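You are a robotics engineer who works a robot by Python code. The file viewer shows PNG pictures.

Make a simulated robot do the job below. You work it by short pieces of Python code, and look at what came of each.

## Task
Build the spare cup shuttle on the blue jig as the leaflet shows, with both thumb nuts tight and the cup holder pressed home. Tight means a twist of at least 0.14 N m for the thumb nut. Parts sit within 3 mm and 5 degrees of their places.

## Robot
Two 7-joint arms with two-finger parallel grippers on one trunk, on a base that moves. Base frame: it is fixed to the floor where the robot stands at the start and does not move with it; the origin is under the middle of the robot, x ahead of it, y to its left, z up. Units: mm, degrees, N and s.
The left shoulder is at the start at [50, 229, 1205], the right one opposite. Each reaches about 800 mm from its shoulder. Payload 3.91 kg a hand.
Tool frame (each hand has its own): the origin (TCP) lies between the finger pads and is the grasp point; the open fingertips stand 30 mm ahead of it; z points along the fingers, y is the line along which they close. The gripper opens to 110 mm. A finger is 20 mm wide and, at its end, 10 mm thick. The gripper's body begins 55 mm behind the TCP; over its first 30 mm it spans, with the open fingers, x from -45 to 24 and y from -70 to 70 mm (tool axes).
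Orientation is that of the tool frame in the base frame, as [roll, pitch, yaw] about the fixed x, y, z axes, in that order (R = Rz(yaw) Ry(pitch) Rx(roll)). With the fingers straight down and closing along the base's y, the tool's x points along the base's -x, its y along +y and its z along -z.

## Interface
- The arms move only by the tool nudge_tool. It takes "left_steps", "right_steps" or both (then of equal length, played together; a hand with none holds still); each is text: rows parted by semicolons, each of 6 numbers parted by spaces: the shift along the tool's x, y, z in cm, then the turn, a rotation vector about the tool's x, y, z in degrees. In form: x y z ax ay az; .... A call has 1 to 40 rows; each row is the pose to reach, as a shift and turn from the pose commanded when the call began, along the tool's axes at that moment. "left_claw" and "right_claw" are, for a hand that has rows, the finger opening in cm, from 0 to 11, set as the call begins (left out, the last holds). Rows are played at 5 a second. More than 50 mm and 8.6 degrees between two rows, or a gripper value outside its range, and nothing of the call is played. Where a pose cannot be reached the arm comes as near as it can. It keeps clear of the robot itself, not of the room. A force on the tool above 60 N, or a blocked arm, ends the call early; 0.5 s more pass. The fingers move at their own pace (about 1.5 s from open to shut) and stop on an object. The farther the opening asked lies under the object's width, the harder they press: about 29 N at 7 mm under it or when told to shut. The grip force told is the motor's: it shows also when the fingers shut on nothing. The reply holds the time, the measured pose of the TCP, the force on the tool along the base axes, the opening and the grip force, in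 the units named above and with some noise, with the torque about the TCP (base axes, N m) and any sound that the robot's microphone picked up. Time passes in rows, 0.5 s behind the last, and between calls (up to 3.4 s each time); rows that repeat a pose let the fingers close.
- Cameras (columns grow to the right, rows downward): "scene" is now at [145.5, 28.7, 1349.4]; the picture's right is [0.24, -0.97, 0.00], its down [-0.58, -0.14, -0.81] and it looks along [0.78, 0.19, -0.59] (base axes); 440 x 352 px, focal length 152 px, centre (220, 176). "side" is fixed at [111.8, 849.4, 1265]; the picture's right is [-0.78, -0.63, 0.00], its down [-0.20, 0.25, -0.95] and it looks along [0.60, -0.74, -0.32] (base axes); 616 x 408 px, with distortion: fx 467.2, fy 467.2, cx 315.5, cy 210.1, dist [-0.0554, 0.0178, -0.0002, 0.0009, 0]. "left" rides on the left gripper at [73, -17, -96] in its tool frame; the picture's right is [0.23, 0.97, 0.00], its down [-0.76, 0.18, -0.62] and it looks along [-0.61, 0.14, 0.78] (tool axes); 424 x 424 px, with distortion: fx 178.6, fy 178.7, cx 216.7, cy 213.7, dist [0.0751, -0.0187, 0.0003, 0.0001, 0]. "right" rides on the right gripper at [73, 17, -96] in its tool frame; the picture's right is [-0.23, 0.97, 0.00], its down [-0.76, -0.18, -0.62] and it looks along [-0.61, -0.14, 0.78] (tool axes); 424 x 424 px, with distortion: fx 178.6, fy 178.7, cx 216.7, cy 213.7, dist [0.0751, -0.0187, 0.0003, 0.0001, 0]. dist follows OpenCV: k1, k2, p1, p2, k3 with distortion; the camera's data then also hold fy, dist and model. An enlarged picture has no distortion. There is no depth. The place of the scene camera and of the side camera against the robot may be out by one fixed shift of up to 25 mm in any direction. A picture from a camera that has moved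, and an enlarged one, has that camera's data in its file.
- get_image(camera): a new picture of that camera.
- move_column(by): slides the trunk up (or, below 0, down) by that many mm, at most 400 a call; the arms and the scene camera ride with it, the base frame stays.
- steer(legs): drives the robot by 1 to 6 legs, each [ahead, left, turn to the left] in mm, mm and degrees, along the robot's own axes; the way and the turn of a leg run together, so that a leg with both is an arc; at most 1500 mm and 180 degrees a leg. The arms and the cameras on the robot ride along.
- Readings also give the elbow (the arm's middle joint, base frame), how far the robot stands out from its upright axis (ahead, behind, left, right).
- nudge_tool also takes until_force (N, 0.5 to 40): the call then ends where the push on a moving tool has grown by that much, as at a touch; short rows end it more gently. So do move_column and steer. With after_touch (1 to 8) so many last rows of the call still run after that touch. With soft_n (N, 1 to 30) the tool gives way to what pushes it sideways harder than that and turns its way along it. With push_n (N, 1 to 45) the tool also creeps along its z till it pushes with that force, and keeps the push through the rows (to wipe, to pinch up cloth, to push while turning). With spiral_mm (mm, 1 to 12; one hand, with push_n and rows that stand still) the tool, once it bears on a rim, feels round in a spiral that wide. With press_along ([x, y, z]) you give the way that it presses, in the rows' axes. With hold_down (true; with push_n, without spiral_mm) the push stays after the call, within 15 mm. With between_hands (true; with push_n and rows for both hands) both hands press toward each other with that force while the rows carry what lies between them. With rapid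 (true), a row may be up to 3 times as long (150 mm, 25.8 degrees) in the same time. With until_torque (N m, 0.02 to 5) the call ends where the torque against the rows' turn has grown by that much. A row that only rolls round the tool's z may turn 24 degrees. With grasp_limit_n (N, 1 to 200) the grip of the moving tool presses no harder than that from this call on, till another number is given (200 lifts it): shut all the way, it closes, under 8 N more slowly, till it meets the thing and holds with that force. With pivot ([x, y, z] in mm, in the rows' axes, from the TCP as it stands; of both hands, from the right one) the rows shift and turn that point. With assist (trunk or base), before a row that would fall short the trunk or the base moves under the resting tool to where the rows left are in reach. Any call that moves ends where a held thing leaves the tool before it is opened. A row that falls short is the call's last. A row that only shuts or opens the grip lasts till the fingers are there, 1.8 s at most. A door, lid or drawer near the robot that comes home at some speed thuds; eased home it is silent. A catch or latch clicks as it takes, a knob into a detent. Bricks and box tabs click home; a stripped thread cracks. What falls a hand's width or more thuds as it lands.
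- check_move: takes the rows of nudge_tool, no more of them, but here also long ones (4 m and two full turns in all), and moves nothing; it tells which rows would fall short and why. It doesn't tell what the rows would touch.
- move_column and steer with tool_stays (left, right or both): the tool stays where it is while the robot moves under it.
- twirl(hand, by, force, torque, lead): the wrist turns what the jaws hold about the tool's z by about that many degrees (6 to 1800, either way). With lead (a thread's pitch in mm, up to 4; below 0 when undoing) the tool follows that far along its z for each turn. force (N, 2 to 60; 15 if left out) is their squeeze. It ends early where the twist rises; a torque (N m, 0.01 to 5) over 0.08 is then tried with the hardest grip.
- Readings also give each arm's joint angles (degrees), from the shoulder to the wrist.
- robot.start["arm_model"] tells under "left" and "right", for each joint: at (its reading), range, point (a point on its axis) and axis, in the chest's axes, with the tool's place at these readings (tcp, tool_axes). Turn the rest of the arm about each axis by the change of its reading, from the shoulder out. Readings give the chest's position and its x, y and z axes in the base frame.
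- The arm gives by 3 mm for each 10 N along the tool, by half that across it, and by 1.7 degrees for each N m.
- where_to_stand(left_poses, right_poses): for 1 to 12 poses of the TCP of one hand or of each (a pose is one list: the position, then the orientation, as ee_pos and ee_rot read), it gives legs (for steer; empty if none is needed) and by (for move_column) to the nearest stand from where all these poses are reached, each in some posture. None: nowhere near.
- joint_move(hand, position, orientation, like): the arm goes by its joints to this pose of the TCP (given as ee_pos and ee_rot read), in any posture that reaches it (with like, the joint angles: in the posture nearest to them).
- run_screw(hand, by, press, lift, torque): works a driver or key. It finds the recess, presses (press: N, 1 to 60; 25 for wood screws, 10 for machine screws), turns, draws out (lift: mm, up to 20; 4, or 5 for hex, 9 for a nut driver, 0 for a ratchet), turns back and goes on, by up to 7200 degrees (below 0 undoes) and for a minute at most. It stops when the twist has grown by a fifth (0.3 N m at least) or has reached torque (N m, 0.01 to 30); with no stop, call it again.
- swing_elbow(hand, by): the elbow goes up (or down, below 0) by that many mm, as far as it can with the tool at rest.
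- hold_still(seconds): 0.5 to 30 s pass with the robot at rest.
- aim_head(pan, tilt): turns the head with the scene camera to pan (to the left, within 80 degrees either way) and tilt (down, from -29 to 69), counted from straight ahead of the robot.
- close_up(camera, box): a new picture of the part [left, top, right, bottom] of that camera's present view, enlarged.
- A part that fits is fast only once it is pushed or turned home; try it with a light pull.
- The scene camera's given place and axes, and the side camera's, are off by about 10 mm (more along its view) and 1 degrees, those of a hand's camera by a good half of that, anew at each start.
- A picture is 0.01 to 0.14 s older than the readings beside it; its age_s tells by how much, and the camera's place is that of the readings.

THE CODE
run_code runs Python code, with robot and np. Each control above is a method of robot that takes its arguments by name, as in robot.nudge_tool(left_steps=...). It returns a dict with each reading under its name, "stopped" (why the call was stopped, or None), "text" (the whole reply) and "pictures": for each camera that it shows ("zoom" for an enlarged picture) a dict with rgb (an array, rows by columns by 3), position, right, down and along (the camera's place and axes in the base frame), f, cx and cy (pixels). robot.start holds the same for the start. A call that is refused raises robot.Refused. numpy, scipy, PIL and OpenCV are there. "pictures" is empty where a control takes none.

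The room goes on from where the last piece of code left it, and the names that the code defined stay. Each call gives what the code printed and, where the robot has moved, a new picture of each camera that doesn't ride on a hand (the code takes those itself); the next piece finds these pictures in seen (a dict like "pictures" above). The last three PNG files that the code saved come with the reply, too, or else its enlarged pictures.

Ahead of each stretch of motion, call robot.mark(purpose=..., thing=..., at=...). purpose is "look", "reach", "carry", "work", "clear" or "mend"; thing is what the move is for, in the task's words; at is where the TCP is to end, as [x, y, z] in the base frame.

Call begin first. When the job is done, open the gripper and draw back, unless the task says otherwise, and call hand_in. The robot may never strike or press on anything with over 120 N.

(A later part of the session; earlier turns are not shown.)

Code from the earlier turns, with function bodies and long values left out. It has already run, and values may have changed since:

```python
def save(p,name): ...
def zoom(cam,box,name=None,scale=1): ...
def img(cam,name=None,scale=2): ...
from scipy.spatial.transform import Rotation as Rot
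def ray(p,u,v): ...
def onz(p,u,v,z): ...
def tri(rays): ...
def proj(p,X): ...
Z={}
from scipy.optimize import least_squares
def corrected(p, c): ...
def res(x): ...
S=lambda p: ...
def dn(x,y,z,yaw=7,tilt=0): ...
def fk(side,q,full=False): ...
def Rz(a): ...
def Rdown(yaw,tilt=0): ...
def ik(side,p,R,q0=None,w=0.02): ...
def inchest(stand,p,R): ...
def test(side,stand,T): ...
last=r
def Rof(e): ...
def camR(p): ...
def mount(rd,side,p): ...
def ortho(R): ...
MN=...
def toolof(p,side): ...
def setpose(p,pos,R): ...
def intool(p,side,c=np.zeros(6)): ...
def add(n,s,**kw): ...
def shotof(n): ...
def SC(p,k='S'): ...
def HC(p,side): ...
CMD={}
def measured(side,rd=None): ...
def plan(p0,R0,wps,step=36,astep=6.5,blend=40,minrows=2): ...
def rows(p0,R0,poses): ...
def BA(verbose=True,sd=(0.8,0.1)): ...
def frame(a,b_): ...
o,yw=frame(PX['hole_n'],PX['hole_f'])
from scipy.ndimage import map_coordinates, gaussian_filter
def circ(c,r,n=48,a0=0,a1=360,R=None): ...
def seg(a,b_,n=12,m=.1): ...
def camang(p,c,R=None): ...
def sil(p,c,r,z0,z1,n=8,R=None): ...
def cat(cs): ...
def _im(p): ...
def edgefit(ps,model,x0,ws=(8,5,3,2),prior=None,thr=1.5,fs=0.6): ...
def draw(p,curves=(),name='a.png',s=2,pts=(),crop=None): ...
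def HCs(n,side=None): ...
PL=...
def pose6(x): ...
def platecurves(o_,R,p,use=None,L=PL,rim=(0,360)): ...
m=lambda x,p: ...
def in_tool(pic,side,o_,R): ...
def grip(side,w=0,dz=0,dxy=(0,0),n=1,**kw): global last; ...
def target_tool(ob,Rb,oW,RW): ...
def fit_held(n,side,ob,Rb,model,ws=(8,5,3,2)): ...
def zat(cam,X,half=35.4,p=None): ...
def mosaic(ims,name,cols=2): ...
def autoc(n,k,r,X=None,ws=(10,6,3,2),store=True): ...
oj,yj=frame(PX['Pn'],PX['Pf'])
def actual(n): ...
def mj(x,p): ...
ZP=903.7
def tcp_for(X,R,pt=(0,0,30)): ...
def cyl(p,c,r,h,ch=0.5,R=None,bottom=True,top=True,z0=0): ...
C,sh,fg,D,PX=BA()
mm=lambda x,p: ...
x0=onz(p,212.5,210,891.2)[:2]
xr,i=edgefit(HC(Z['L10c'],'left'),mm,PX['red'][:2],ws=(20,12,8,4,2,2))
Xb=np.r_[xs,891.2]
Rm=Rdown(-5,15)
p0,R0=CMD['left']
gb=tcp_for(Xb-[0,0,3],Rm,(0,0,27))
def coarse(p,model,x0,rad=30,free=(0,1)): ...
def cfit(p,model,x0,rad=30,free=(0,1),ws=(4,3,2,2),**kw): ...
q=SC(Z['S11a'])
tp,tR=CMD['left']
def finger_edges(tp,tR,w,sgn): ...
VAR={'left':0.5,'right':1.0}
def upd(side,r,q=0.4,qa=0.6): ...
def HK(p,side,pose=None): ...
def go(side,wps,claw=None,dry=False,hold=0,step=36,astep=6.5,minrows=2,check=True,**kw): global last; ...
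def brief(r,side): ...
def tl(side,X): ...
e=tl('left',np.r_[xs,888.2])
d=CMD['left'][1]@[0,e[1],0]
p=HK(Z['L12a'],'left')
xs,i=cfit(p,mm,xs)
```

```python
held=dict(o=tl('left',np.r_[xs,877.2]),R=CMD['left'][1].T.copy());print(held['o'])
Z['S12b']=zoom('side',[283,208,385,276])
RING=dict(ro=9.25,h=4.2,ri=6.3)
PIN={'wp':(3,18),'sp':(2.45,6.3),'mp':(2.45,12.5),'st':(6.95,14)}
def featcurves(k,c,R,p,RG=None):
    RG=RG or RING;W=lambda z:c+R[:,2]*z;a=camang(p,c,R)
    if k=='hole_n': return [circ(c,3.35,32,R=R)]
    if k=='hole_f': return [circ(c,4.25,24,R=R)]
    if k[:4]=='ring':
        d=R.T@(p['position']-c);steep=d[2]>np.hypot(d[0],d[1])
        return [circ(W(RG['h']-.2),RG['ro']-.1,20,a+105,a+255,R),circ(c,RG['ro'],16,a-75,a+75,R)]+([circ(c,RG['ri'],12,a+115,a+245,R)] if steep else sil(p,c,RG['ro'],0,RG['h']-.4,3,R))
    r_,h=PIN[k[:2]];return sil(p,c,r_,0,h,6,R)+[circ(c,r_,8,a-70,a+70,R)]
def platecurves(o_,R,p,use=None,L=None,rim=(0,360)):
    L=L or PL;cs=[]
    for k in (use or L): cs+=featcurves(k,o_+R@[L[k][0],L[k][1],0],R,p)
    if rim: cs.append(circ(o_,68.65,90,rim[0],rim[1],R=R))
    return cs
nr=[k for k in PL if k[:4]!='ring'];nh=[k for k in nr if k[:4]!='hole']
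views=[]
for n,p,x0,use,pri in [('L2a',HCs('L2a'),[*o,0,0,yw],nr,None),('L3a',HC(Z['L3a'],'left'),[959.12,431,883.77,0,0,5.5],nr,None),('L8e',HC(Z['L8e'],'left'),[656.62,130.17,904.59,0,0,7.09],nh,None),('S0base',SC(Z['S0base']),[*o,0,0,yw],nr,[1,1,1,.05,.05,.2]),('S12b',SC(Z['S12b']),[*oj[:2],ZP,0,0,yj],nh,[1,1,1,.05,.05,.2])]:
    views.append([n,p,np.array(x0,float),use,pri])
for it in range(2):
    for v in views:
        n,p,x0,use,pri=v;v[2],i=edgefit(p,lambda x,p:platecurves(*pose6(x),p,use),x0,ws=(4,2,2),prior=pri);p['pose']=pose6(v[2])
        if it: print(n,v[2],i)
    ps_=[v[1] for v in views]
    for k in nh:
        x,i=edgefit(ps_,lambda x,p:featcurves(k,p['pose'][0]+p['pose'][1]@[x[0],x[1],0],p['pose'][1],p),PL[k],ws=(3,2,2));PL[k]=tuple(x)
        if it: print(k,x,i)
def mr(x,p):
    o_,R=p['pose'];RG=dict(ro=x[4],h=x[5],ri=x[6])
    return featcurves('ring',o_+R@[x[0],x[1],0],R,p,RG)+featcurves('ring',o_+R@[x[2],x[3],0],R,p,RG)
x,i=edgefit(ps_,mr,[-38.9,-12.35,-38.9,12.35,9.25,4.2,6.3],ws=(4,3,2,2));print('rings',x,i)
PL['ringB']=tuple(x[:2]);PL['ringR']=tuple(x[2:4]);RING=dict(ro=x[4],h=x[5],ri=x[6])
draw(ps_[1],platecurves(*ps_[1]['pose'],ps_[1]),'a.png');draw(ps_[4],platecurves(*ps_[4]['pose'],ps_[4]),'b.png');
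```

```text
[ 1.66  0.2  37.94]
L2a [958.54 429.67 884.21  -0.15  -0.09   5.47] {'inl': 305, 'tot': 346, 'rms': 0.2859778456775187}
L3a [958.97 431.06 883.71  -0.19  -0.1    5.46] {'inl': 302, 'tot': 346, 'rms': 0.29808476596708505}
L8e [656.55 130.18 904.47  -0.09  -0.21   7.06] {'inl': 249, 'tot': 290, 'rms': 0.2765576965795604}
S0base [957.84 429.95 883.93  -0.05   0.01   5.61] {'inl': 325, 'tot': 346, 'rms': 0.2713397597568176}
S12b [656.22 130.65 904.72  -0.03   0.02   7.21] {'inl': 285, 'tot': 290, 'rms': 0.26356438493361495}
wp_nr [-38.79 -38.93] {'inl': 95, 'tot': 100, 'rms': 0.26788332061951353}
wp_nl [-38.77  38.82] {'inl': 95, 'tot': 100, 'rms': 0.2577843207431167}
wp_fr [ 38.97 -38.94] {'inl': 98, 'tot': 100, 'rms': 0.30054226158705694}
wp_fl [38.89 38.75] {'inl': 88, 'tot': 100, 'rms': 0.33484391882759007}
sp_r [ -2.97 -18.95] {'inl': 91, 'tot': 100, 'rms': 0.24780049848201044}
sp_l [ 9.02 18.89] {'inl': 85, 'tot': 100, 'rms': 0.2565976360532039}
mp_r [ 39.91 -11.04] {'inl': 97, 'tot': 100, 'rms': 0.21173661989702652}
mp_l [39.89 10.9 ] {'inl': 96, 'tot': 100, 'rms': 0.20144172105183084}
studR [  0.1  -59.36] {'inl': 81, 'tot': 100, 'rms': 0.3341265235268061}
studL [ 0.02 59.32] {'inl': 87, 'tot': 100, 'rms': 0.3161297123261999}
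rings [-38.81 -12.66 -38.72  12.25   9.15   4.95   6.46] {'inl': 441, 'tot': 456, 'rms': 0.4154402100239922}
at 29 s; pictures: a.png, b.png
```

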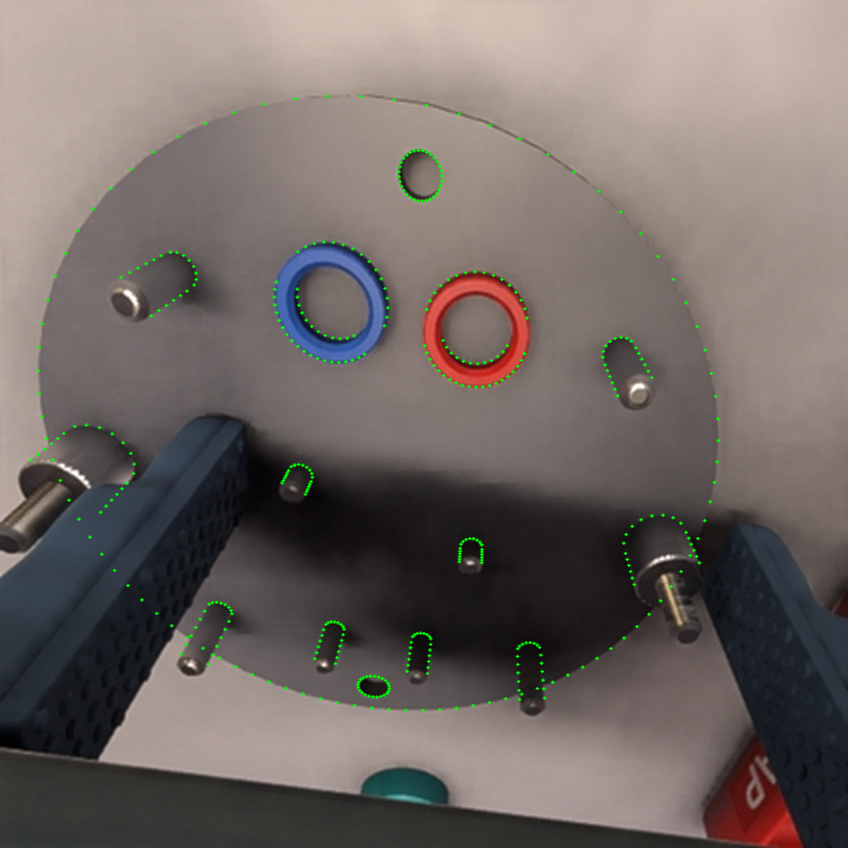

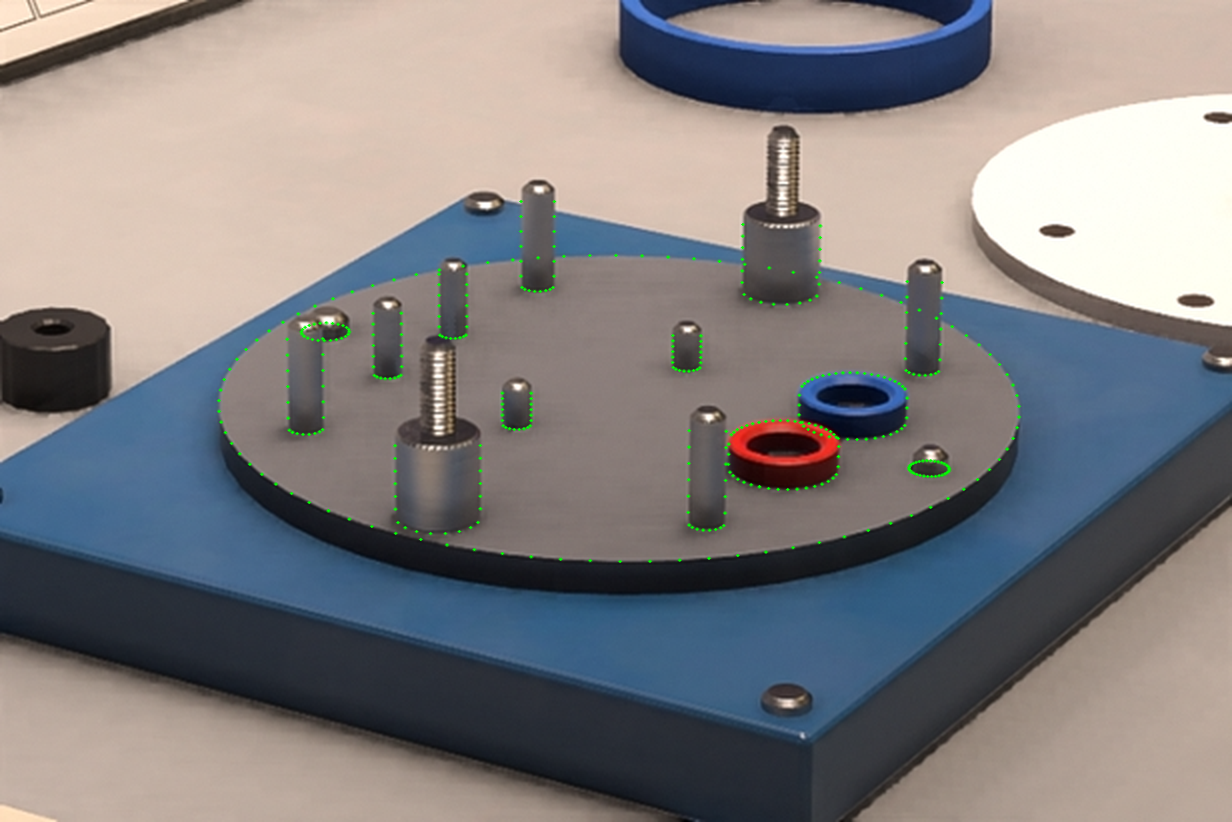

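```python
PL.update(ringB=(-38.8,-12.47),ringR=(-38.8,12.47),wp_nr=(-38.85,-38.85),wp_nl=(-38.85,38.85),wp_fr=(38.85,-38.85),wp_fl=(38.85,38.85),sp_r=(-2.98,-18.92),sp_l=(8.98,18.92),mp_r=(39.88,-10.96),mp_l=(39.88,10.96),studR=(0,-59.33),studL=(0,59.33),hole_n=(-59.75,0),hole_f=(59.75,0))
PO=np.array([657.3,128.9,903.7]);PY=7.0;PR=Rz(PY)
def PW(k,z=0):
    xy=PL[k] if isinstance(k,str) else k;return PO+PR@[xy[0],xy[1],z]
_so,_sR=pose6(views[4][2])
def SP(p):
    q=SC(p);A=PR@_sR.T;return setpose(q,PO+A@(q['position']-_so),A@camR(q))
def box_hit(o_,P,c,R,h):
    a=(o_-c)@R;b_=(P-c)@R;d=b_-a;d[np.abs(d)<1e-9]=1e-9
    t1=(-np.array(h)-a)/d;t2=(np.array(h)-a)/d;lo=np.minimum(t1,t2).max(1);hi=np.maximum(t1,t2).min(1)
    return (lo<hi)&(hi>0)&(lo<1-0.3/np.linalg.norm(d,axis=1))
def cyl_hit(o_,P,c,R,r,h):
    a=(o_-c)@R;b_=(P-c)@R;d=b_-a;A=d[:,0]**2+d[:,1]**2+1e-12;B=a[0]*d[:,0]+a[1]*d[:,1];Cc=a[0]**2+a[1]**2-r*r;q=B*B-A*Cc
    s=np.sqrt(np.maximum(q,0));z1=(0-a[2])/d[:,2];z2=(h-a[2])/d[:,2]
    lo=np.maximum((-B-s)/A,np.minimum(z1,z2));hi=np.minimum((-B+s)/A,np.maximum(z1,z2))
    return (q>0)&(lo<hi)&(hi>0)&(lo<1-0.3/np.linalg.norm(d,axis=1))
def hand_occ(pose,w,mg=1.0):
    tp,tR=pose;oc=[('b',tp+tR@[-10,0,-75],tR,[34.5,56,20.5])]
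    for s in (-1,1):
        oc.append(('b',tp+tR@[0,s*(w/2+4.7),-12.5],tR,[9.7+mg,5.2+mg,42.5+mg]))
        oc.append(('b',tp+tR@[0,s*(w/2+8),-24],tR,[9.7+mg,7+mg,31+mg]))
    return oc
def visible(p,P):
    v=np.ones(len(P),bool)
    for oc in p.get('occ',[]): v&=~(box_hit if oc[0]=='b' else cyl_hit)(np.array(p['position']),P,*oc[1:])
    return v
import inspect
def edgefit(ps,model,x0,ws=(8,5,3,2),prior=None,thr=1.5,fs=0.6,xp=None):
    if isinstance(ps,dict): ps=[ps]
    x=np.array(x0,float);x0=x.copy() if xp is None else np.array(xp,float)
    for w in ws:
        M=[];tot=0
        for p in ps:
            P,T=cat(model(x,p));uv=proj(p,P);t=proj(p,P+.05*T)-uv;t/=np.linalg.norm(t,axis=1)[:,None]+1e-12;n=np.stack([-t[:,1],t[:,0]],1)
            s=np.arange(-w-1,w+1.01,.25);G=0;H,W=p['rgb'].shape[:2]
            for ch in _im(p):
                pr=0
                for k in (-1,0,1):
                    q=uv[:,None]+s[None,:,None]*n[:,None]+k*t[:,None];pr=pr+map_coordinates(ch,[q[...,1]-.5,q[...,0]-.5],order=1,mode='nearest')/3
                G=G+((pr[:,4:]-pr[:,:-4]))**2
            G=np.sqrt(G/3);s2=s[2:-2]
            pk=np.zeros_like(G,bool);pk[:,1:-1]=(G[:,1:-1]>=G[:,2:])&(G[:,1:-1]>G[:,:-2])
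            sc=G*pk*np.exp(-.5*(s2/(w*.8))**2);j=sc.argmax(1);ii=np.arange(len(j))
            vis=(uv[:,0]>2)&(uv[:,0]<W-2)&(uv[:,1]>2)&(uv[:,1]<H-2)&visible(p,P);tot+=int(vis.sum());ok=(sc[ii,j]>thr)&vis
            jj=np.clip(j,2,len(s2)-3);a_,b_,c_=G[ii,jj-2],G[ii,jj],G[ii,jj+2];off=np.clip(.5*(a_-c_)/(a_-2*b_+c_-1e-9),-1,1)*.5
            M.append((uv+(s2[jj]+off)[:,None]*n,n,ok))
        def f0(x): return np.concatenate([(((proj(p,cat(model(x,p))[0])-m)*n).sum(1))[ok] for p,(m,n,ok) in zip(ps,M)])
        sc_=max(fs,w/5)
        def f(x):
            r=f0(x);r=np.sign(r)*sc_*np.sqrt(np.log1p((r/sc_)**2))
            return r if prior is None else np.r_[r,(x-x0)/np.array(prior)*0.8]
        xb=x.copy();x=xb+least_squares(lambda d:f(xb+d),np.zeros(len(x)),max_nfev=12).x
    r=f0(x);k=abs(r)<1
    return x,dict(inl=int(k.sum()),tot=tot,rms=round(float(np.sqrt(np.mean(r[k]**2))),2) if k.any() else None)
def coarse(p,model,x0,rad=30,free=(0,1)):
    x0=np.array(x0,float);P,T=cat(model(x0,p));uv0=proj(p,P);H,W=p['rgb'].shape[:2]
    v=visible(p,P)&(uv0[:,0]>2)&(uv0[:,0]<W-2)&(uv0[:,1]>2)&(uv0[:,1]<H-2);P=P[v];T=T[v];uv=uv0[v]
    t=proj(p,P+.05*T)-uv;t/=np.linalg.norm(t,axis=1)[:,None]+1e-12;n=np.stack([-t[:,1],t[:,0]],1)
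    gs=[np.gradient(gaussian_filter(ch,1.0)) for ch in _im(p)]
    g=np.arange(-rad,rad+1,1.);S_=np.stack(np.meshgrid(g,g),-1).reshape(-1,2);q=uv[None]+S_[:,None];N=0;Tt=0
    for gy_,gx_ in gs:
        a=map_coordinates(gx_,[q[...,1]-.5,q[...,0]-.5],order=1,mode='nearest');b_=map_coordinates(gy_,[q[...,1]-.5,q[...,0]-.5],order=1,mode='nearest')
        N=N+(a*n[:,0]+b_*n[:,1])**2;Tt=Tt+(a*t[:,0]+b_*t[:,1])**2
    sc=(np.minimum(np.sqrt(N),14)-np.minimum(np.sqrt(Tt),14)).mean(1);d=S_[sc.argmax()];free=list(free)
    def f(y):
        x=x0.copy();x[free]=y;return (proj(p,cat(model(x,p))[0][v])-uv-d).ravel()
    x=x0.copy();x[free]=least_squares(f,x0[free]).x;return x
def vcurves(p,cs):
    P,T=cat(cs);v=visible(p,P);return [(P[v],T[v])]
def toolpose_for(held,oW,RW=None,R=None):
    R=RW@held['R'].T if R is None else R;return np.array(oW)-R@held['o'],R
p0,R0=CMD['left']
t1,_=toolpose_for(held,PW('ringB',11),R=R0)
robot.mark(purpose='carry',thing='blue magnet',at=(t1-[0,0,11]).round().tolist())
r=go('left',[(p0+[-12,0,55],R0,35),(np.array([860,370,1005.]),R0,140),(t1+[0,0,55],R0,30),(t1,R0)])
pl=img('left','a.png')
```

```text
t 33.4  | ee_pos=[613.0, 111.8, 954.6] ee_rot=[179.8, 14.8, 174.8] ft_force=[0.5, 0.0, -0.2] wrist_torque=[-0.01, 0.03, -0.02] width=10.7 gripper_force=29.0 joint angles=[46.5, 68.4, -56.1, 128.9, 62.2, -102.6, 126.9]
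   reading-cmd [ 0.6 -0.1  2.7]
at 33 s; pictures: scene, side, a.png
```

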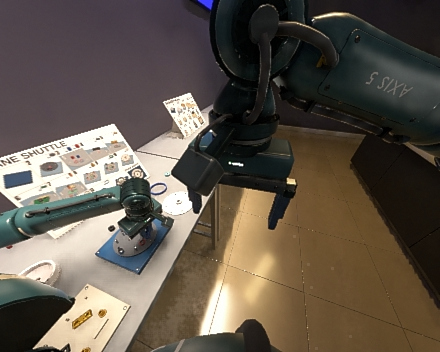

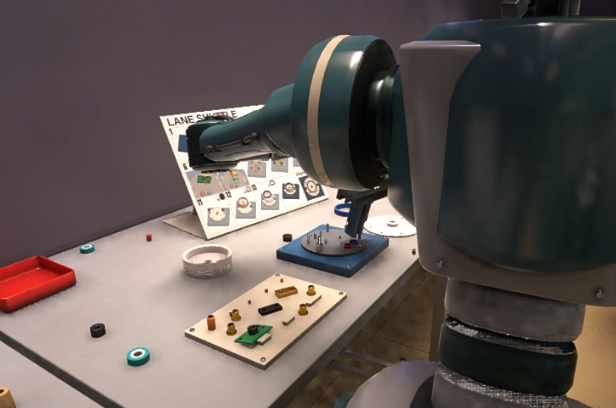

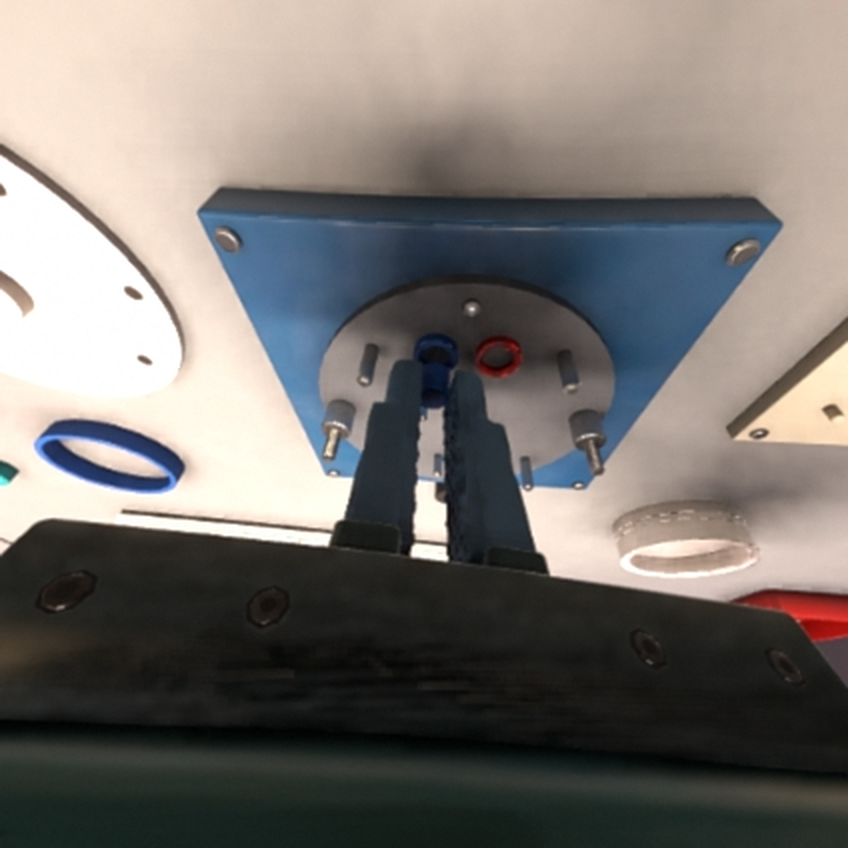

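```python
PLACED=[]   # occluders on the plate, world frame
USE=[k for k in PL if k[:4]!='hole']
def zfit(cam,pts_,mg=8,minhalf=35.4):
    p=HK(img(cam),cam) if cam in('left','right') else SC(img(cam),'S' if cam=='side' else 'C')
    uv=proj(p,pts_);H,W=p['rgb'].shape[:2];uv=np.clip(uv,0,[W,H]);lo,hi=uv.min(0),uv.max(0);c=(lo+hi)/2
    half=min(H/2,max(minhalf,(hi[1]-lo[1])/2+mg,((hi[0]-lo[0])/2+mg)*H/W));hu=half*W/H
    u=float(np.clip(c[0],hu,W-hu));v=float(np.clip(c[1],half,H-half))
    return zoom(cam,[max(0,round(u-hu,1)),max(0,round(v-half,1)),min(W,round(u+hu,1)),min(H,round(v+half,1))])
def scene_model(o_,R,p):
    return platecurves(o_,R,p,USE)
def localize(side,pics,extra_occ=(),model=None,prior=(1.5,1.5,1.5,.15,.15,.25),rad=14):
    model=model or scene_model;w=last[side+'_width'];ps=[]
    for z in pics:
        p=HK(z,side);p['occ']=hand_occ(CMD[side],w)+PLACED+list(extra_occ);ps.append(p)
    md=lambda x,p:model(*pose6(x),p);x0=np.r_[PO,0,0,PY]
    x=coarse(ps[0],md,x0,rad);x,i=edgefit(ps[:1],md,x,ws=(5,3),prior=prior,xp=x0);x,i=edgefit(ps,md,x,ws=(3,2,2),prior=prior,xp=x0)
    o_,R=pose6(x);A=PR@R.T;tp,tR=CMD[side];new=(PO+A@(tp-o_),A@tR)
    print('localize: shift',(new[0]-tp).round(2),'rot',np.degrees(Rot.from_matrix(A).as_rotvec()).round(2),i)
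    CMD[side]=new;VAR[side]=0.05;out=[]
    for z in pics:
        p=HK(z,side);p['occ']=hand_occ(new,w)+PLACED+list(extra_occ);out.append(p)
    return out
def held_world(side,h=None):
    h=h or held;tp,tR=CMD[side];return tp+tR@h['o'],tR@h['R']
oh,Rh=held_world('left')
Z['L13a']=zfit('left',circ(PO,70)[0]);Z['L13b']=zfit('left',[oh,PW('ringB')]);Z['S13a']=zat('side',oh,34)
pa,pb=localize('left',[Z['L13a'],Z['L13b']],[('c',oh,Rh,7,15)])
oh,Rh=held_world('left');print('held bottom rel ring',PR.T@(oh-PW('ringB')),Rh[:,2])
q=SP(Z['S13a']);tp,tR=CMD['left']
cs=scene_model(PO,PR,pa)
mosaic([draw(pa,vcurves(pa,cs),None,1),draw(pb,vcurves(pb,cs)+cyl(pb,oh,6,14,.8,Rh),None,1)],'a.png')
draw(q,cyl(q,oh,6,14,.8,Rh)+featcurves('ring',PW('ringB'),PR,q)+finger_edges(tp,tR,10.7,1),'b.png',3,crop=(600,350,1300,900));
```

```text
localize: shift [-0.11  0.17  0.24] rot [ 0.06  0.17 -0.1 ] {'inl': 265, 'tot': 303, 'rms': 0.39}
held bottom rel ring [ 0.14  0.19 13.  ] [ 0. -0.  1.]
at 33 s; pictures: a.png, b.png
```

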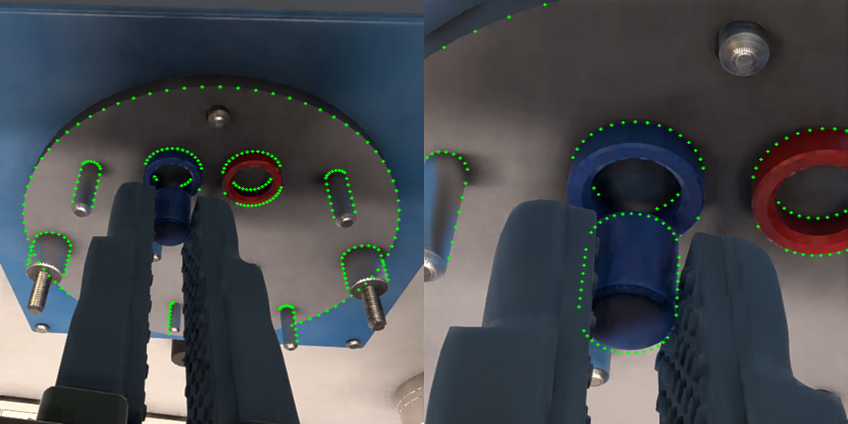

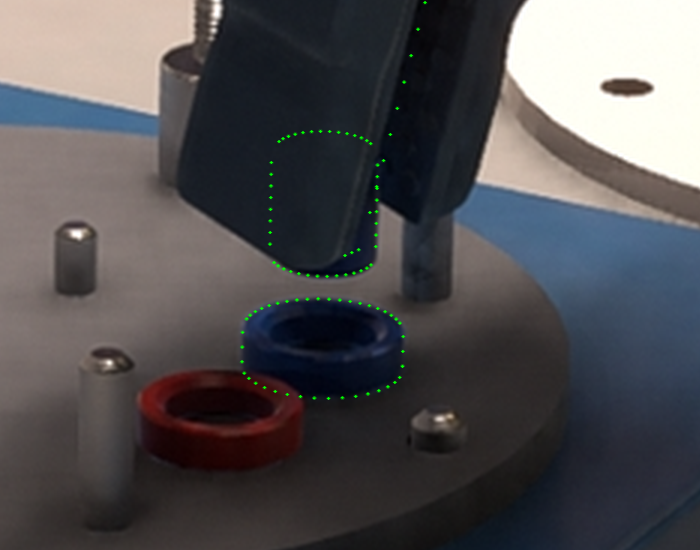

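```python
def lower(side,oW,RW=None,above=7,over=1.0,f=3,step=2.5,h=None,**kw):
    h=h or held;R=CMD[side][1] if RW is None else RW@h['R'].T
    a=toolpose_for(h,np.array(oW)+[0,0,above],R=R);b_=toolpose_for(h,np.array(oW)-[0,0,over],R=R)
    p0=CMD[side][0].copy()
    r=go(side,[a+(1,),b_],step=step,until_force=f,**kw)
    if r['stopped']:   # keep the planned x, y: only the height is unknown
        pm,Rm_=CMD[side];CMD[side]=(np.r_[b_[0][:2]+0.25*(pm[:2]-b_[0][:2]),pm[2]],R)
    return r
r=lower('left',PW('ringB'),above=9)
oh,Rh=held_world('left');print(oh-PW('ringB'))
Z['L14a']=zfit('left',circ(PO,70)[0]);Z['L14b']=zfit('left',[oh,PW('ringB')]);Z['S14a']=zat('side',oh,34)
pa,pb=localize('left',[Z['L14a'],Z['L14b']],[('c',oh,Rh,7,15)])
oh,Rh=held_world('left');print('held bottom rel ring',PR.T@(oh-PW('ringB')),Rh[:,2])
q=SP(Z['S14a'])
mosaic([draw(pb,cyl(pb,oh,6,14,.8,Rh),None,1),draw(q,[],None,2,crop=(400,200,824,624))],'a.png')
```

```text
t 35.4 STOP: stopped in row 7 (left hand): the force on the tool changed by as much as was asked; the commanded pose now lies on the row's line, as far along as the tool got | ee_pos=[612.4, 110.7, 944.7] ee_rot=[179.8, 14.8, 174.8] ft_force=[0.3, 0.1, 0.6] wrist_torque=[0.03, -0.01, 0.02] width=10.7 gripper_force=29.0 joint angles=[45.4, 68.1, -56.8, 128.4, 60.7, -101.5, 126.9]
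[ 0.06 -0.07  3.74]
localize: shift [-0.12 -0.15 -0.34] rot [ 0.04  0.08 -0.04] {'inl': 244, 'tot': 277, 'rms': 0.4}
held bottom rel ring [-0.14 -0.18  3.38] [ 0.01 -0.    1.  ]
at 35 s; pictures: scene, side, a.png
```

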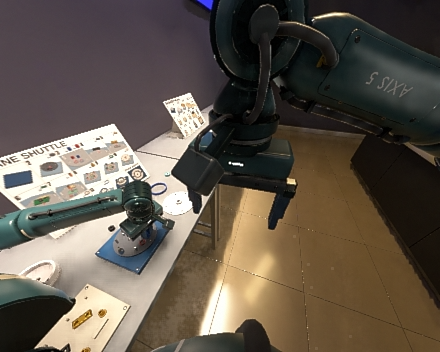

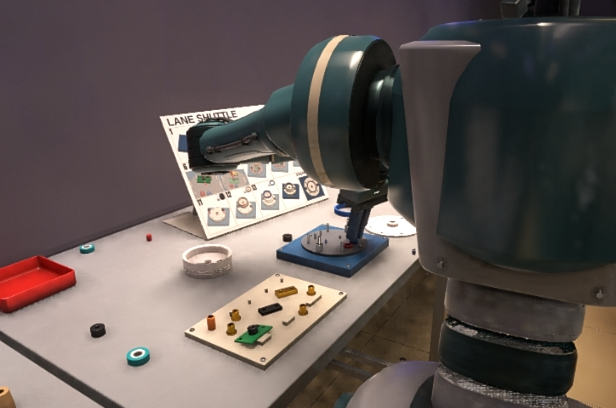

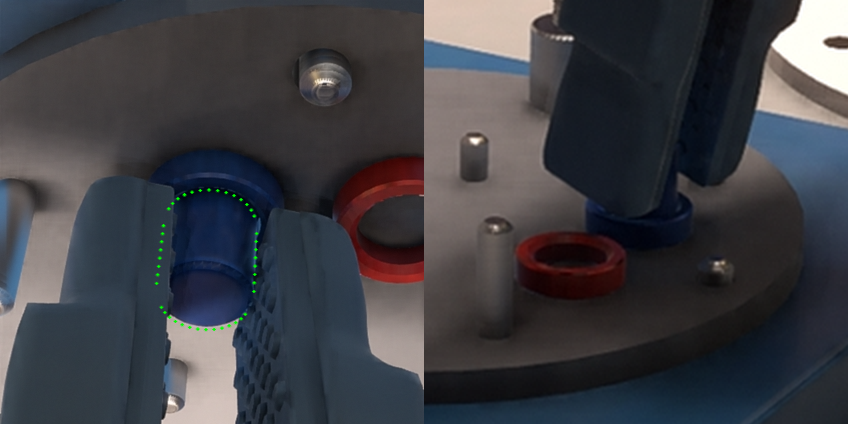

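```python
Z['L14c']=zat('left',PW('ringR',3),35.4,HK(img('left'),'left'));pc_=HK(Z['L14c'],'left')
def crop_at(p,X,half,s,curves=()):
    u,v=proj(p,X)[0]*s;return draw(p,curves,None,s,crop=(int(u-half),int(v-half),int(u+half),int(v+half)))
ims=[]
for p,(o_,R),s in [(pc_,(PO,PR),3),(views[1][1],views[1][1]['pose'],7),(views[3][1],views[3][1]['pose'],8),(views[0][1],views[0][1]['pose'],7)]:
    c=o_+R@[*PL['ringR'],0];a=camang(p,c,R)
    ims.append(crop_at(p,c+[0,0,3],260,s,[circ(c,6.3,20,a+100,a+260,R),circ(c+[0,0,4],6.3,20,a-80,a+80,R),circ(c+[0,0,5],7.3,40,R=R)]))
mosaic(ims,'a.png')
```

```text
at 35 s; pictures: a.png
```

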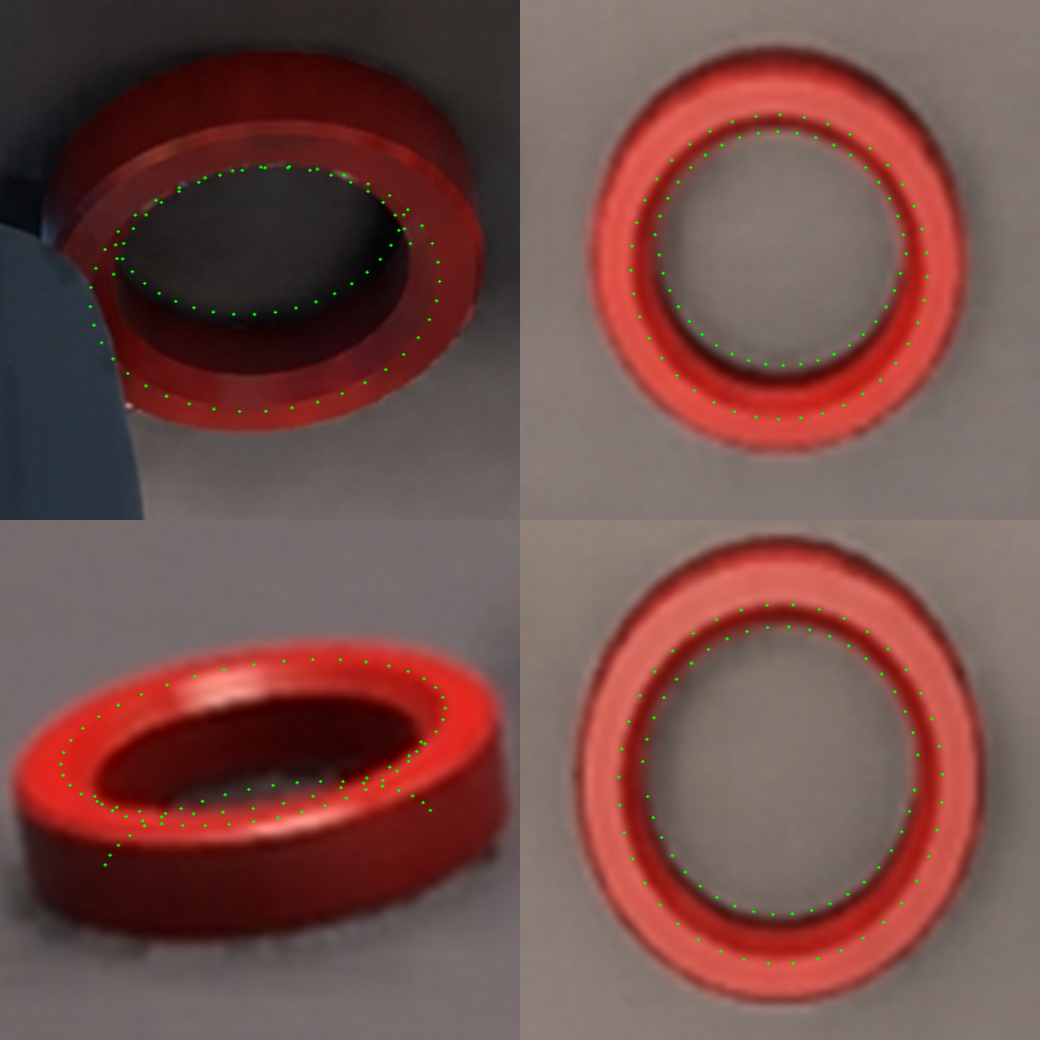

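```python
p0,R0=CMD['left']
r=go('left',[(p0+[.55,.25,-.5],R0,.2),(p0+[.55,.25,-4.6],R0)],step=1.2,until_force=7)
Z['L15a']=zfit('left',circ(PO,70)[0]);Z['L15b']=zfit('left',[oh,PW('ringB')]);Z['S15a']=zat('side',oh,34)
oh,Rh=held_world('left')
pa,pb=localize('left',[Z['L15a'],Z['L15b']],[('c',oh,Rh,7,15)])
oh,Rh=held_world('left');print('held bottom rel ring',PR.T@(oh-PW('ringB')),Rh[:,2])
q=SP(Z['S15a'])
mosaic([draw(pb,cyl(pb,oh,6,14,.8,Rh),None,1),draw(q,[],None,2,crop=(400,200,824,624))],'a.png')
```

```text
t 37.0  | ee_pos=[613.9, 112.9, 942.6] ee_rot=[179.7, 14.8, 174.8] ft_force=[-0.4, 0.0, 1.7] wrist_torque=[0.06, 0.0, 0.01] width=10.8 gripper_force=29.2 joint angles=[44.9, 68.2, -57.0, 128.2, 60.3, -100.9, 126.8]
   reading-cmd [0.8 0.5 2.2]
localize: shift [ 0.   -0.08  0.77] rot [-0.01  0.1   0.15] {'inl': 225, 'tot': 256, 'rms': 0.4}
held bottom rel ring [ 0.55  0.04 -0.04] [ 0.01 -0.    1.  ]
at 37 s; pictures: scene, side, a.png
```

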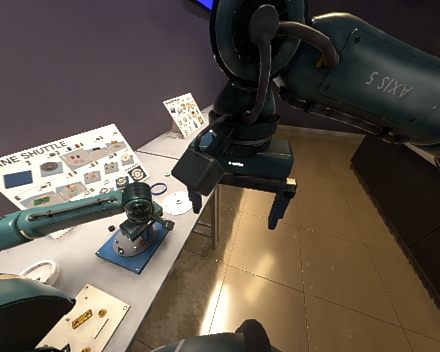

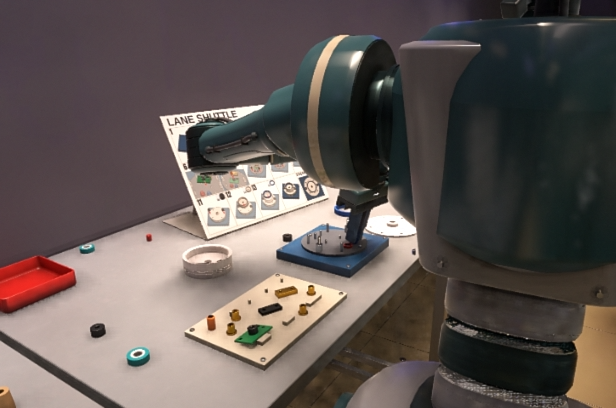

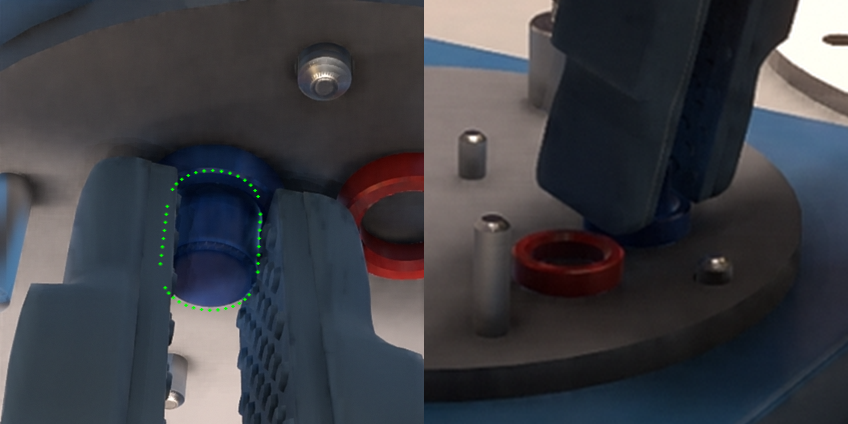

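```python
robot.mark(purpose='clear',thing='blue magnet',at=(CMD['left'][0]+[0,0,55]).round().tolist())
r=grip('left',19,dz=0.3,n=1)
PLACED.append(('c',PW('ringB'),PR,6.5,14.5))
Rr=Rdown(-70);Xr=PX['red'].copy();gr=tcp_for(Xr-[0,0,7],Rr);hr=gr+[-3,5,32]
p0,R0=CMD['left']
robot.mark(purpose='reach',thing='red magnet',at=gr.round().tolist())
r=go('left',[(p0+[0,0,62],R0,25),(np.array([860,370,1010.]),Rdown(-45,4),130),(hr+[-15,10,25],Rr,25),(hr,Rr)],claw=22)
Z['L16a']=zat('left',Xr-[0,0,7],35.4,HK(img('left'),'left'));Z['S16a']=zoom('side',[283,208,385,276],'b.png',2)
p=HK(Z['L16a'],'left');xs,i=cfit(p,mm,Xr[:2]);print(xs,i)
mosaic([draw(p,mm(xs,p),None,1),img('left')['rgb']],'a.png')
```

```text
t 37.6  | ee_pos=[612.6, 111.2, 941.4] ee_rot=[179.8, 14.8, 174.8] ft_force=[0.1, -1.3, 3.1] wrist_torque=[-0.03, 0.02, 0.0] width=18.0 gripper_force=0.1 joint angles=[44.9, 68.1, -57.0, 128.1, 60.2, -100.9, 126.8]
t 41.9  | ee_pos=[1020.5, 342.8, 946.7] ee_rot=[-180.0, 0.4, 110.0] ft_force=[0.0, 0.2, 0.1] wrist_torque=[-0.02, 0.01, 0.02] width=22.4 gripper_force=0.0 joint angles=[54.7, 98.2, -81.6, 52.4, 111.1, -72.1, -40.6]
   reading-cmd [ 0.9  1.8 -0.1]
[1023.7   335.12] {'inl': 37, 'tot': 44, 'rms': 0.47}
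at 42 s; pictures: scene, side, b.png, a.png
```

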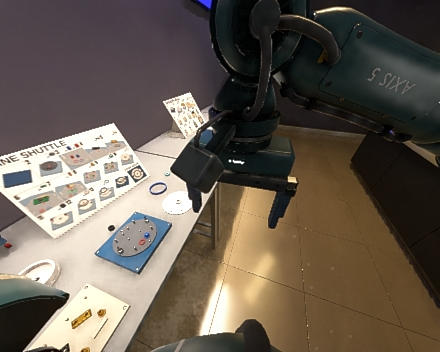

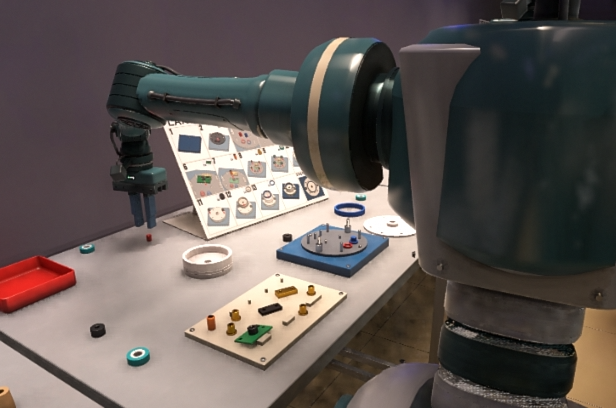

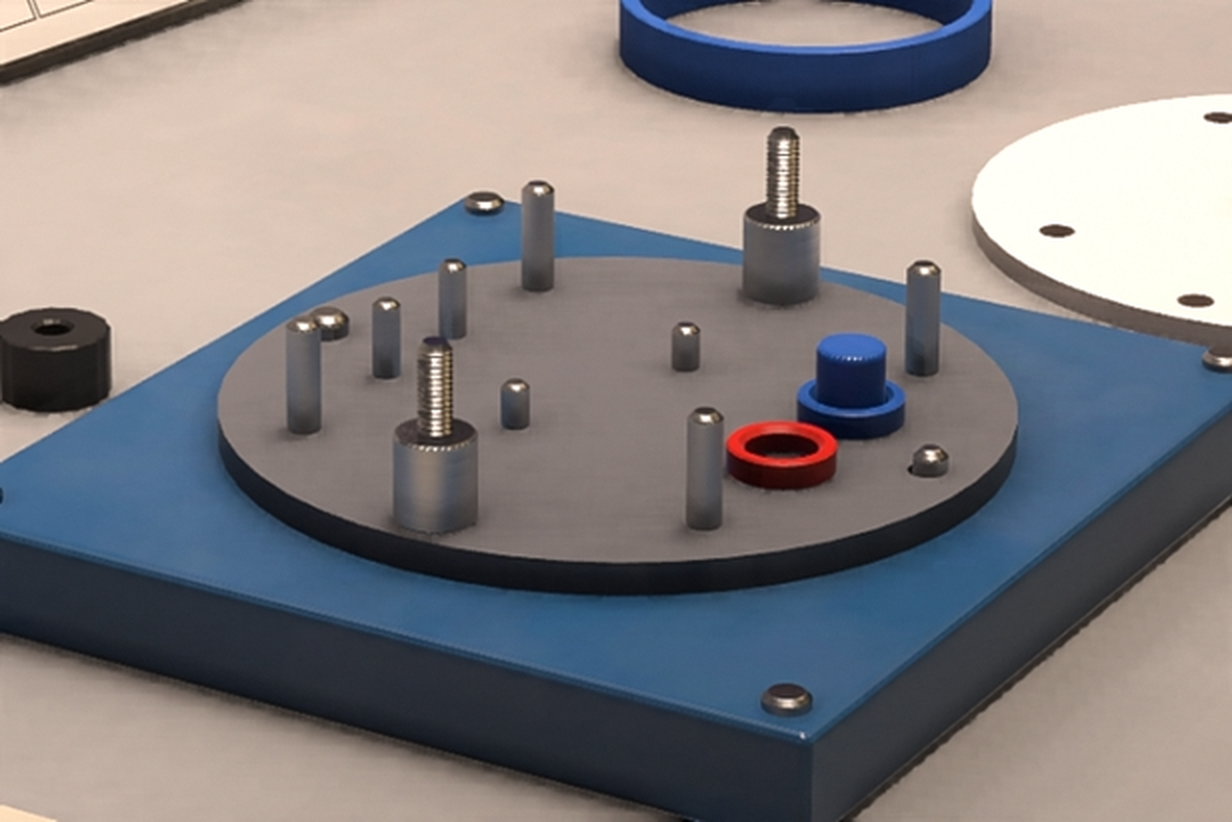

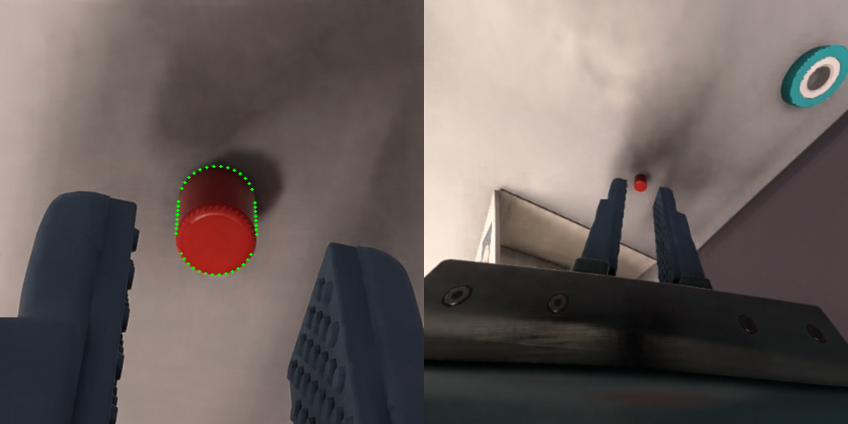

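```python
def hz(side,X,half=35.4): return zat(side,X,half,HK(img(side),side))
def HKo(z,side,extra=()):
    p=HK(z,side);p['occ']=hand_occ(CMD[side],last[side+'_width'],0.3)+list(extra);return p
q=SP(Z['S16a']);xx,i=edgefit(q,lambda x,p:cyl(p,[x[0],PW('ringB')[1],x[1]],6,14,.8,bottom=False,z0=5),[PW('ringB')[0],PO[2]],ws=(4,2,2));print('blue bottom z',xx[1]-PO[2],i)
gr=tcp_for([*xs,891.2-7],Rr)
r=go('left',[(gr+[0,0,16],Rr,8),(gr,Rr)],step=16)
z=hz('left',Xr-[0,0,7]);p=HKo(z,'left');xs,i=cfit(p,mm,xs);e=tl('left',[*xs,884.2]);print(xs,i,e)
ims=[draw(p,mm(xs,p),None,1)]
assert i['inl']>25 and abs(e[1])<3 and abs(e[0])<4
r=grip('left',0,dxy=(CMD['left'][1]@[0,e[1],0])[:2],n=2)
z=hz('left',Xr-[0,0,7]);p=HKo(z,'left');xs,i=cfit(p,mm,xs,rad=15);e=tl('left',[*xs,877.2]);print(xs,i,e)
ims.append(draw(p,mm(xs,p),None,1));mosaic(ims,'a.png')
held=dict(o=e,R=CMD['left'][1].T.copy())
```

```text
blue bottom z -0.4747195122250787 {'inl': 29, 'tot': 30, 'rms': 0.4}
t 43.3  | ee_pos=[1024.2, 335.3, 915.5] ee_rot=[179.9, 0.4, 110.1] ft_force=[-0.5, -0.7, -0.5] wrist_torque=[0.02, -0.05, -0.02] width=22.4 gripper_force=0.1 joint angles=[52.9, 94.0, -84.8, 48.1, 114.6, -68.4, -42.3]
   reading-cmd [-0.5  0.1  0.7]
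[1023.63  335.7 ] {'inl': 32, 'tot': 44, 'rms': 0.43} [ 0.56  0.3  30.28]
t 44.3  | ee_pos=[1024.2, 334.9, 915.3] ee_rot=[-179.9, -0.1, 110.1] ft_force=[-0.5, 0.2, -0.2] wrist_torque=[-0.01, 0.0, 0.01] width=10.3 gripper_force=29.3 joint angles=[52.9, 93.6, -84.5, 47.6, 114.1, -69.0, -42.2]
[1023.76  335.55] {'inl': 11, 'tot': 16, 'rms': 0.26} [ 0.39  0.06 37.28]
at 44 s; pictures: scene, side, a.png
```

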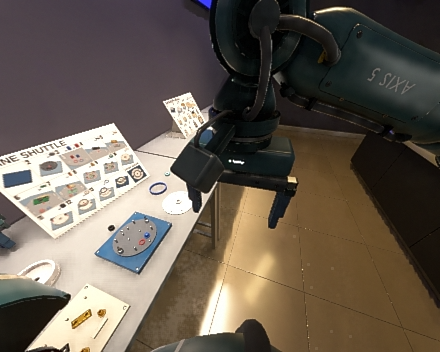

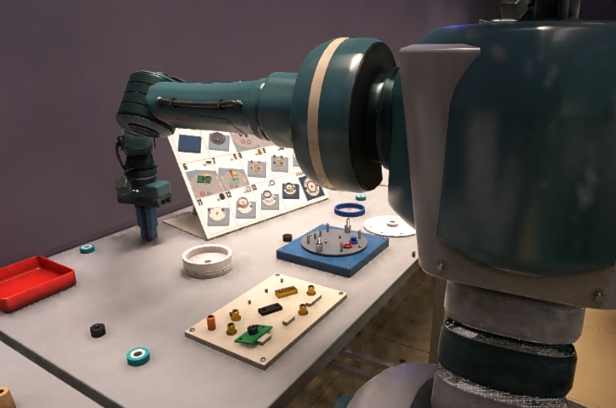

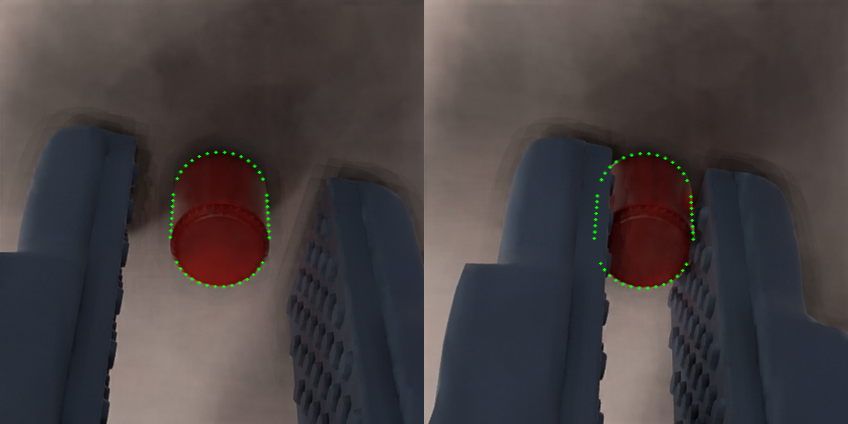

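```python
p0,R0=CMD['left']
t1,_=toolpose_for(held,PW('ringR',11),R=R0)
robot.mark(purpose='carry',thing='red magnet',at=(t1-[0,0,11]).round().tolist())
r=go('left',[(p0+[-5,8,55],R0,35),(np.array([850,370,1005.]),R0,140),(t1+[0,0,55],R0,30),(t1,R0)])
oh,Rh=held_world('left')
za,zb,zs=zfit('left',circ(PO,70)[0]),zfit('left',[oh,PW('ringR')]),zat('side',oh,34)
pa,pb=localize('left',[za,zb],[('c',oh,Rh,7,15)])
oh,Rh=held_world('left');print('held bottom rel ring',PR.T@(oh-PW('ringR')),Rh[:,2])
q=SP(zs);tp,tR=CMD['left']
mosaic([draw(pa,vcurves(pa,scene_model(PO,PR,pa)),None,1),draw(pb,vcurves(pb,scene_model(PO,PR,pb))+cyl(pb,oh,6,14,.8,Rh),None,1),draw(q,cyl(q,oh,6,14,.8,Rh)+featcurves('ring',PW('ringR'),PR,q),None,3,crop=(712,420,1136,844))],'a.png',3)
```

```text
t 48.5  | ee_pos=[618.2, 135.5, 950.1] ee_rot=[179.8, 0.0, 110.1] ft_force=[0.6, 0.4, 0.7] wrist_torque=[-0.02, -0.01, 0.02] width=10.6 gripper_force=28.9 joint angles=[44.5, 79.8, -55.6, 127.8, 77.7, -86.4, 54.4]
   reading-cmd [-0.3 -0.9 -2. ]
localize: shift [-0.33 -0.61 -0.76] rot [ 0.12 -0.1   0.11] {'inl': 240, 'tot': 251, 'rms': 0.29}
held bottom rel ring [-0.49 -0.9   9.02] [-0. -0.  1.]
at 49 s; pictures: scene, side, a.png
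```

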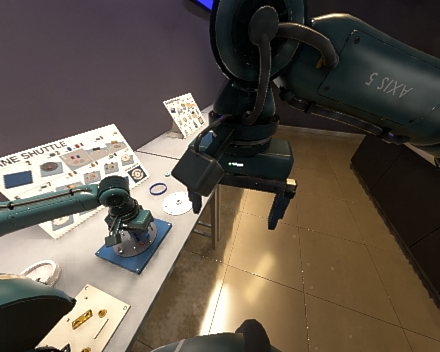

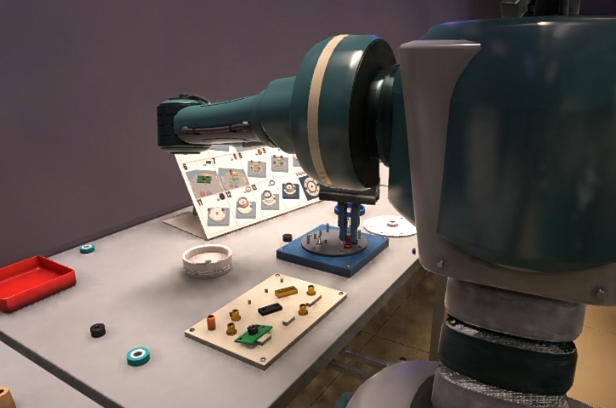

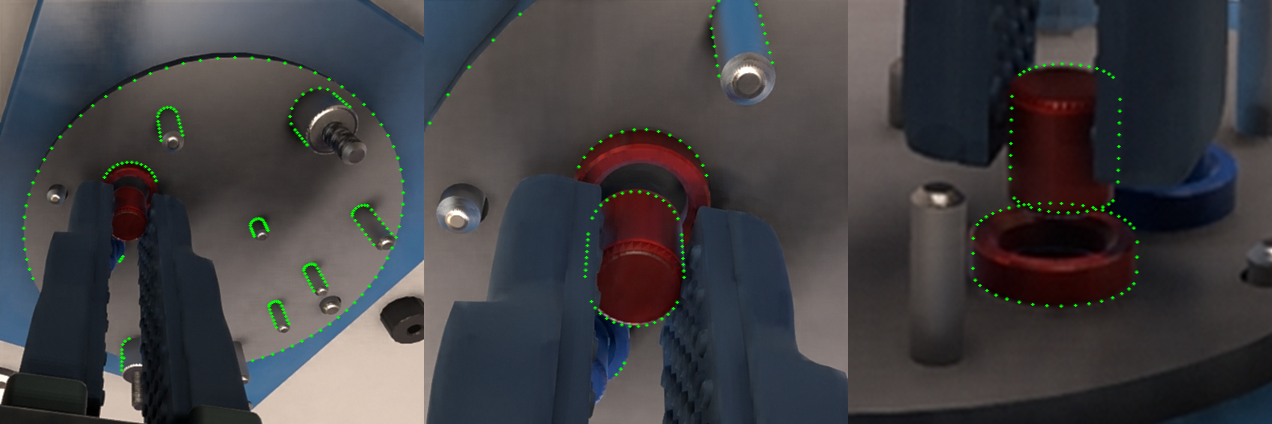

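```python
r=lower('left',PW('ringR'),above=7,over=.8,f=6,step=2)
oh,Rh=held_world('left')
za,zb,zs=zfit('left',circ(PO,70)[0]),zfit('left',[oh,PW('ringR')]),zat('side',oh,34)
pa,pb=localize('left',[za,zb],[('c',oh,Rh,7,15)])
oh,Rh=held_world('left');print('held bottom rel ring',PR.T@(oh-PW('ringR')),Rh[:,2])
q=SP(zs)
mosaic([draw(pb,cyl(pb,oh,6,14,.8,Rh),None,1),draw(q,cyl(q,oh,6,14,.8,Rh)+featcurves('ring',PW('ringR'),PR,q),None,3,crop=(712,380,1136,804))],'a.png',3)
```

```text
t 50.3  | ee_pos=[616.6, 136.4, 942.0] ee_rot=[179.8, 0.0, 110.1] ft_force=[-0.7, -0.1, 0.5] wrist_torque=[-0.04, 0.02, 0.01] width=10.6 gripper_force=28.7 joint angles=[43.5, 79.7, -56.2, 127.5, 76.5, -85.1, 54.3]
   reading-cmd [-0.1 -0.3  1.4]
localize: shift [-0.08  0.01  1.05] rot [ 0.05 -0.02  0.01] {'inl': 234, 'tot': 243, 'rms': 0.28}
held bottom rel ring [-0.1  -0.03  0.52] [-0. -0.  1.]
at 50 s; pictures: scene, side, a.png
```

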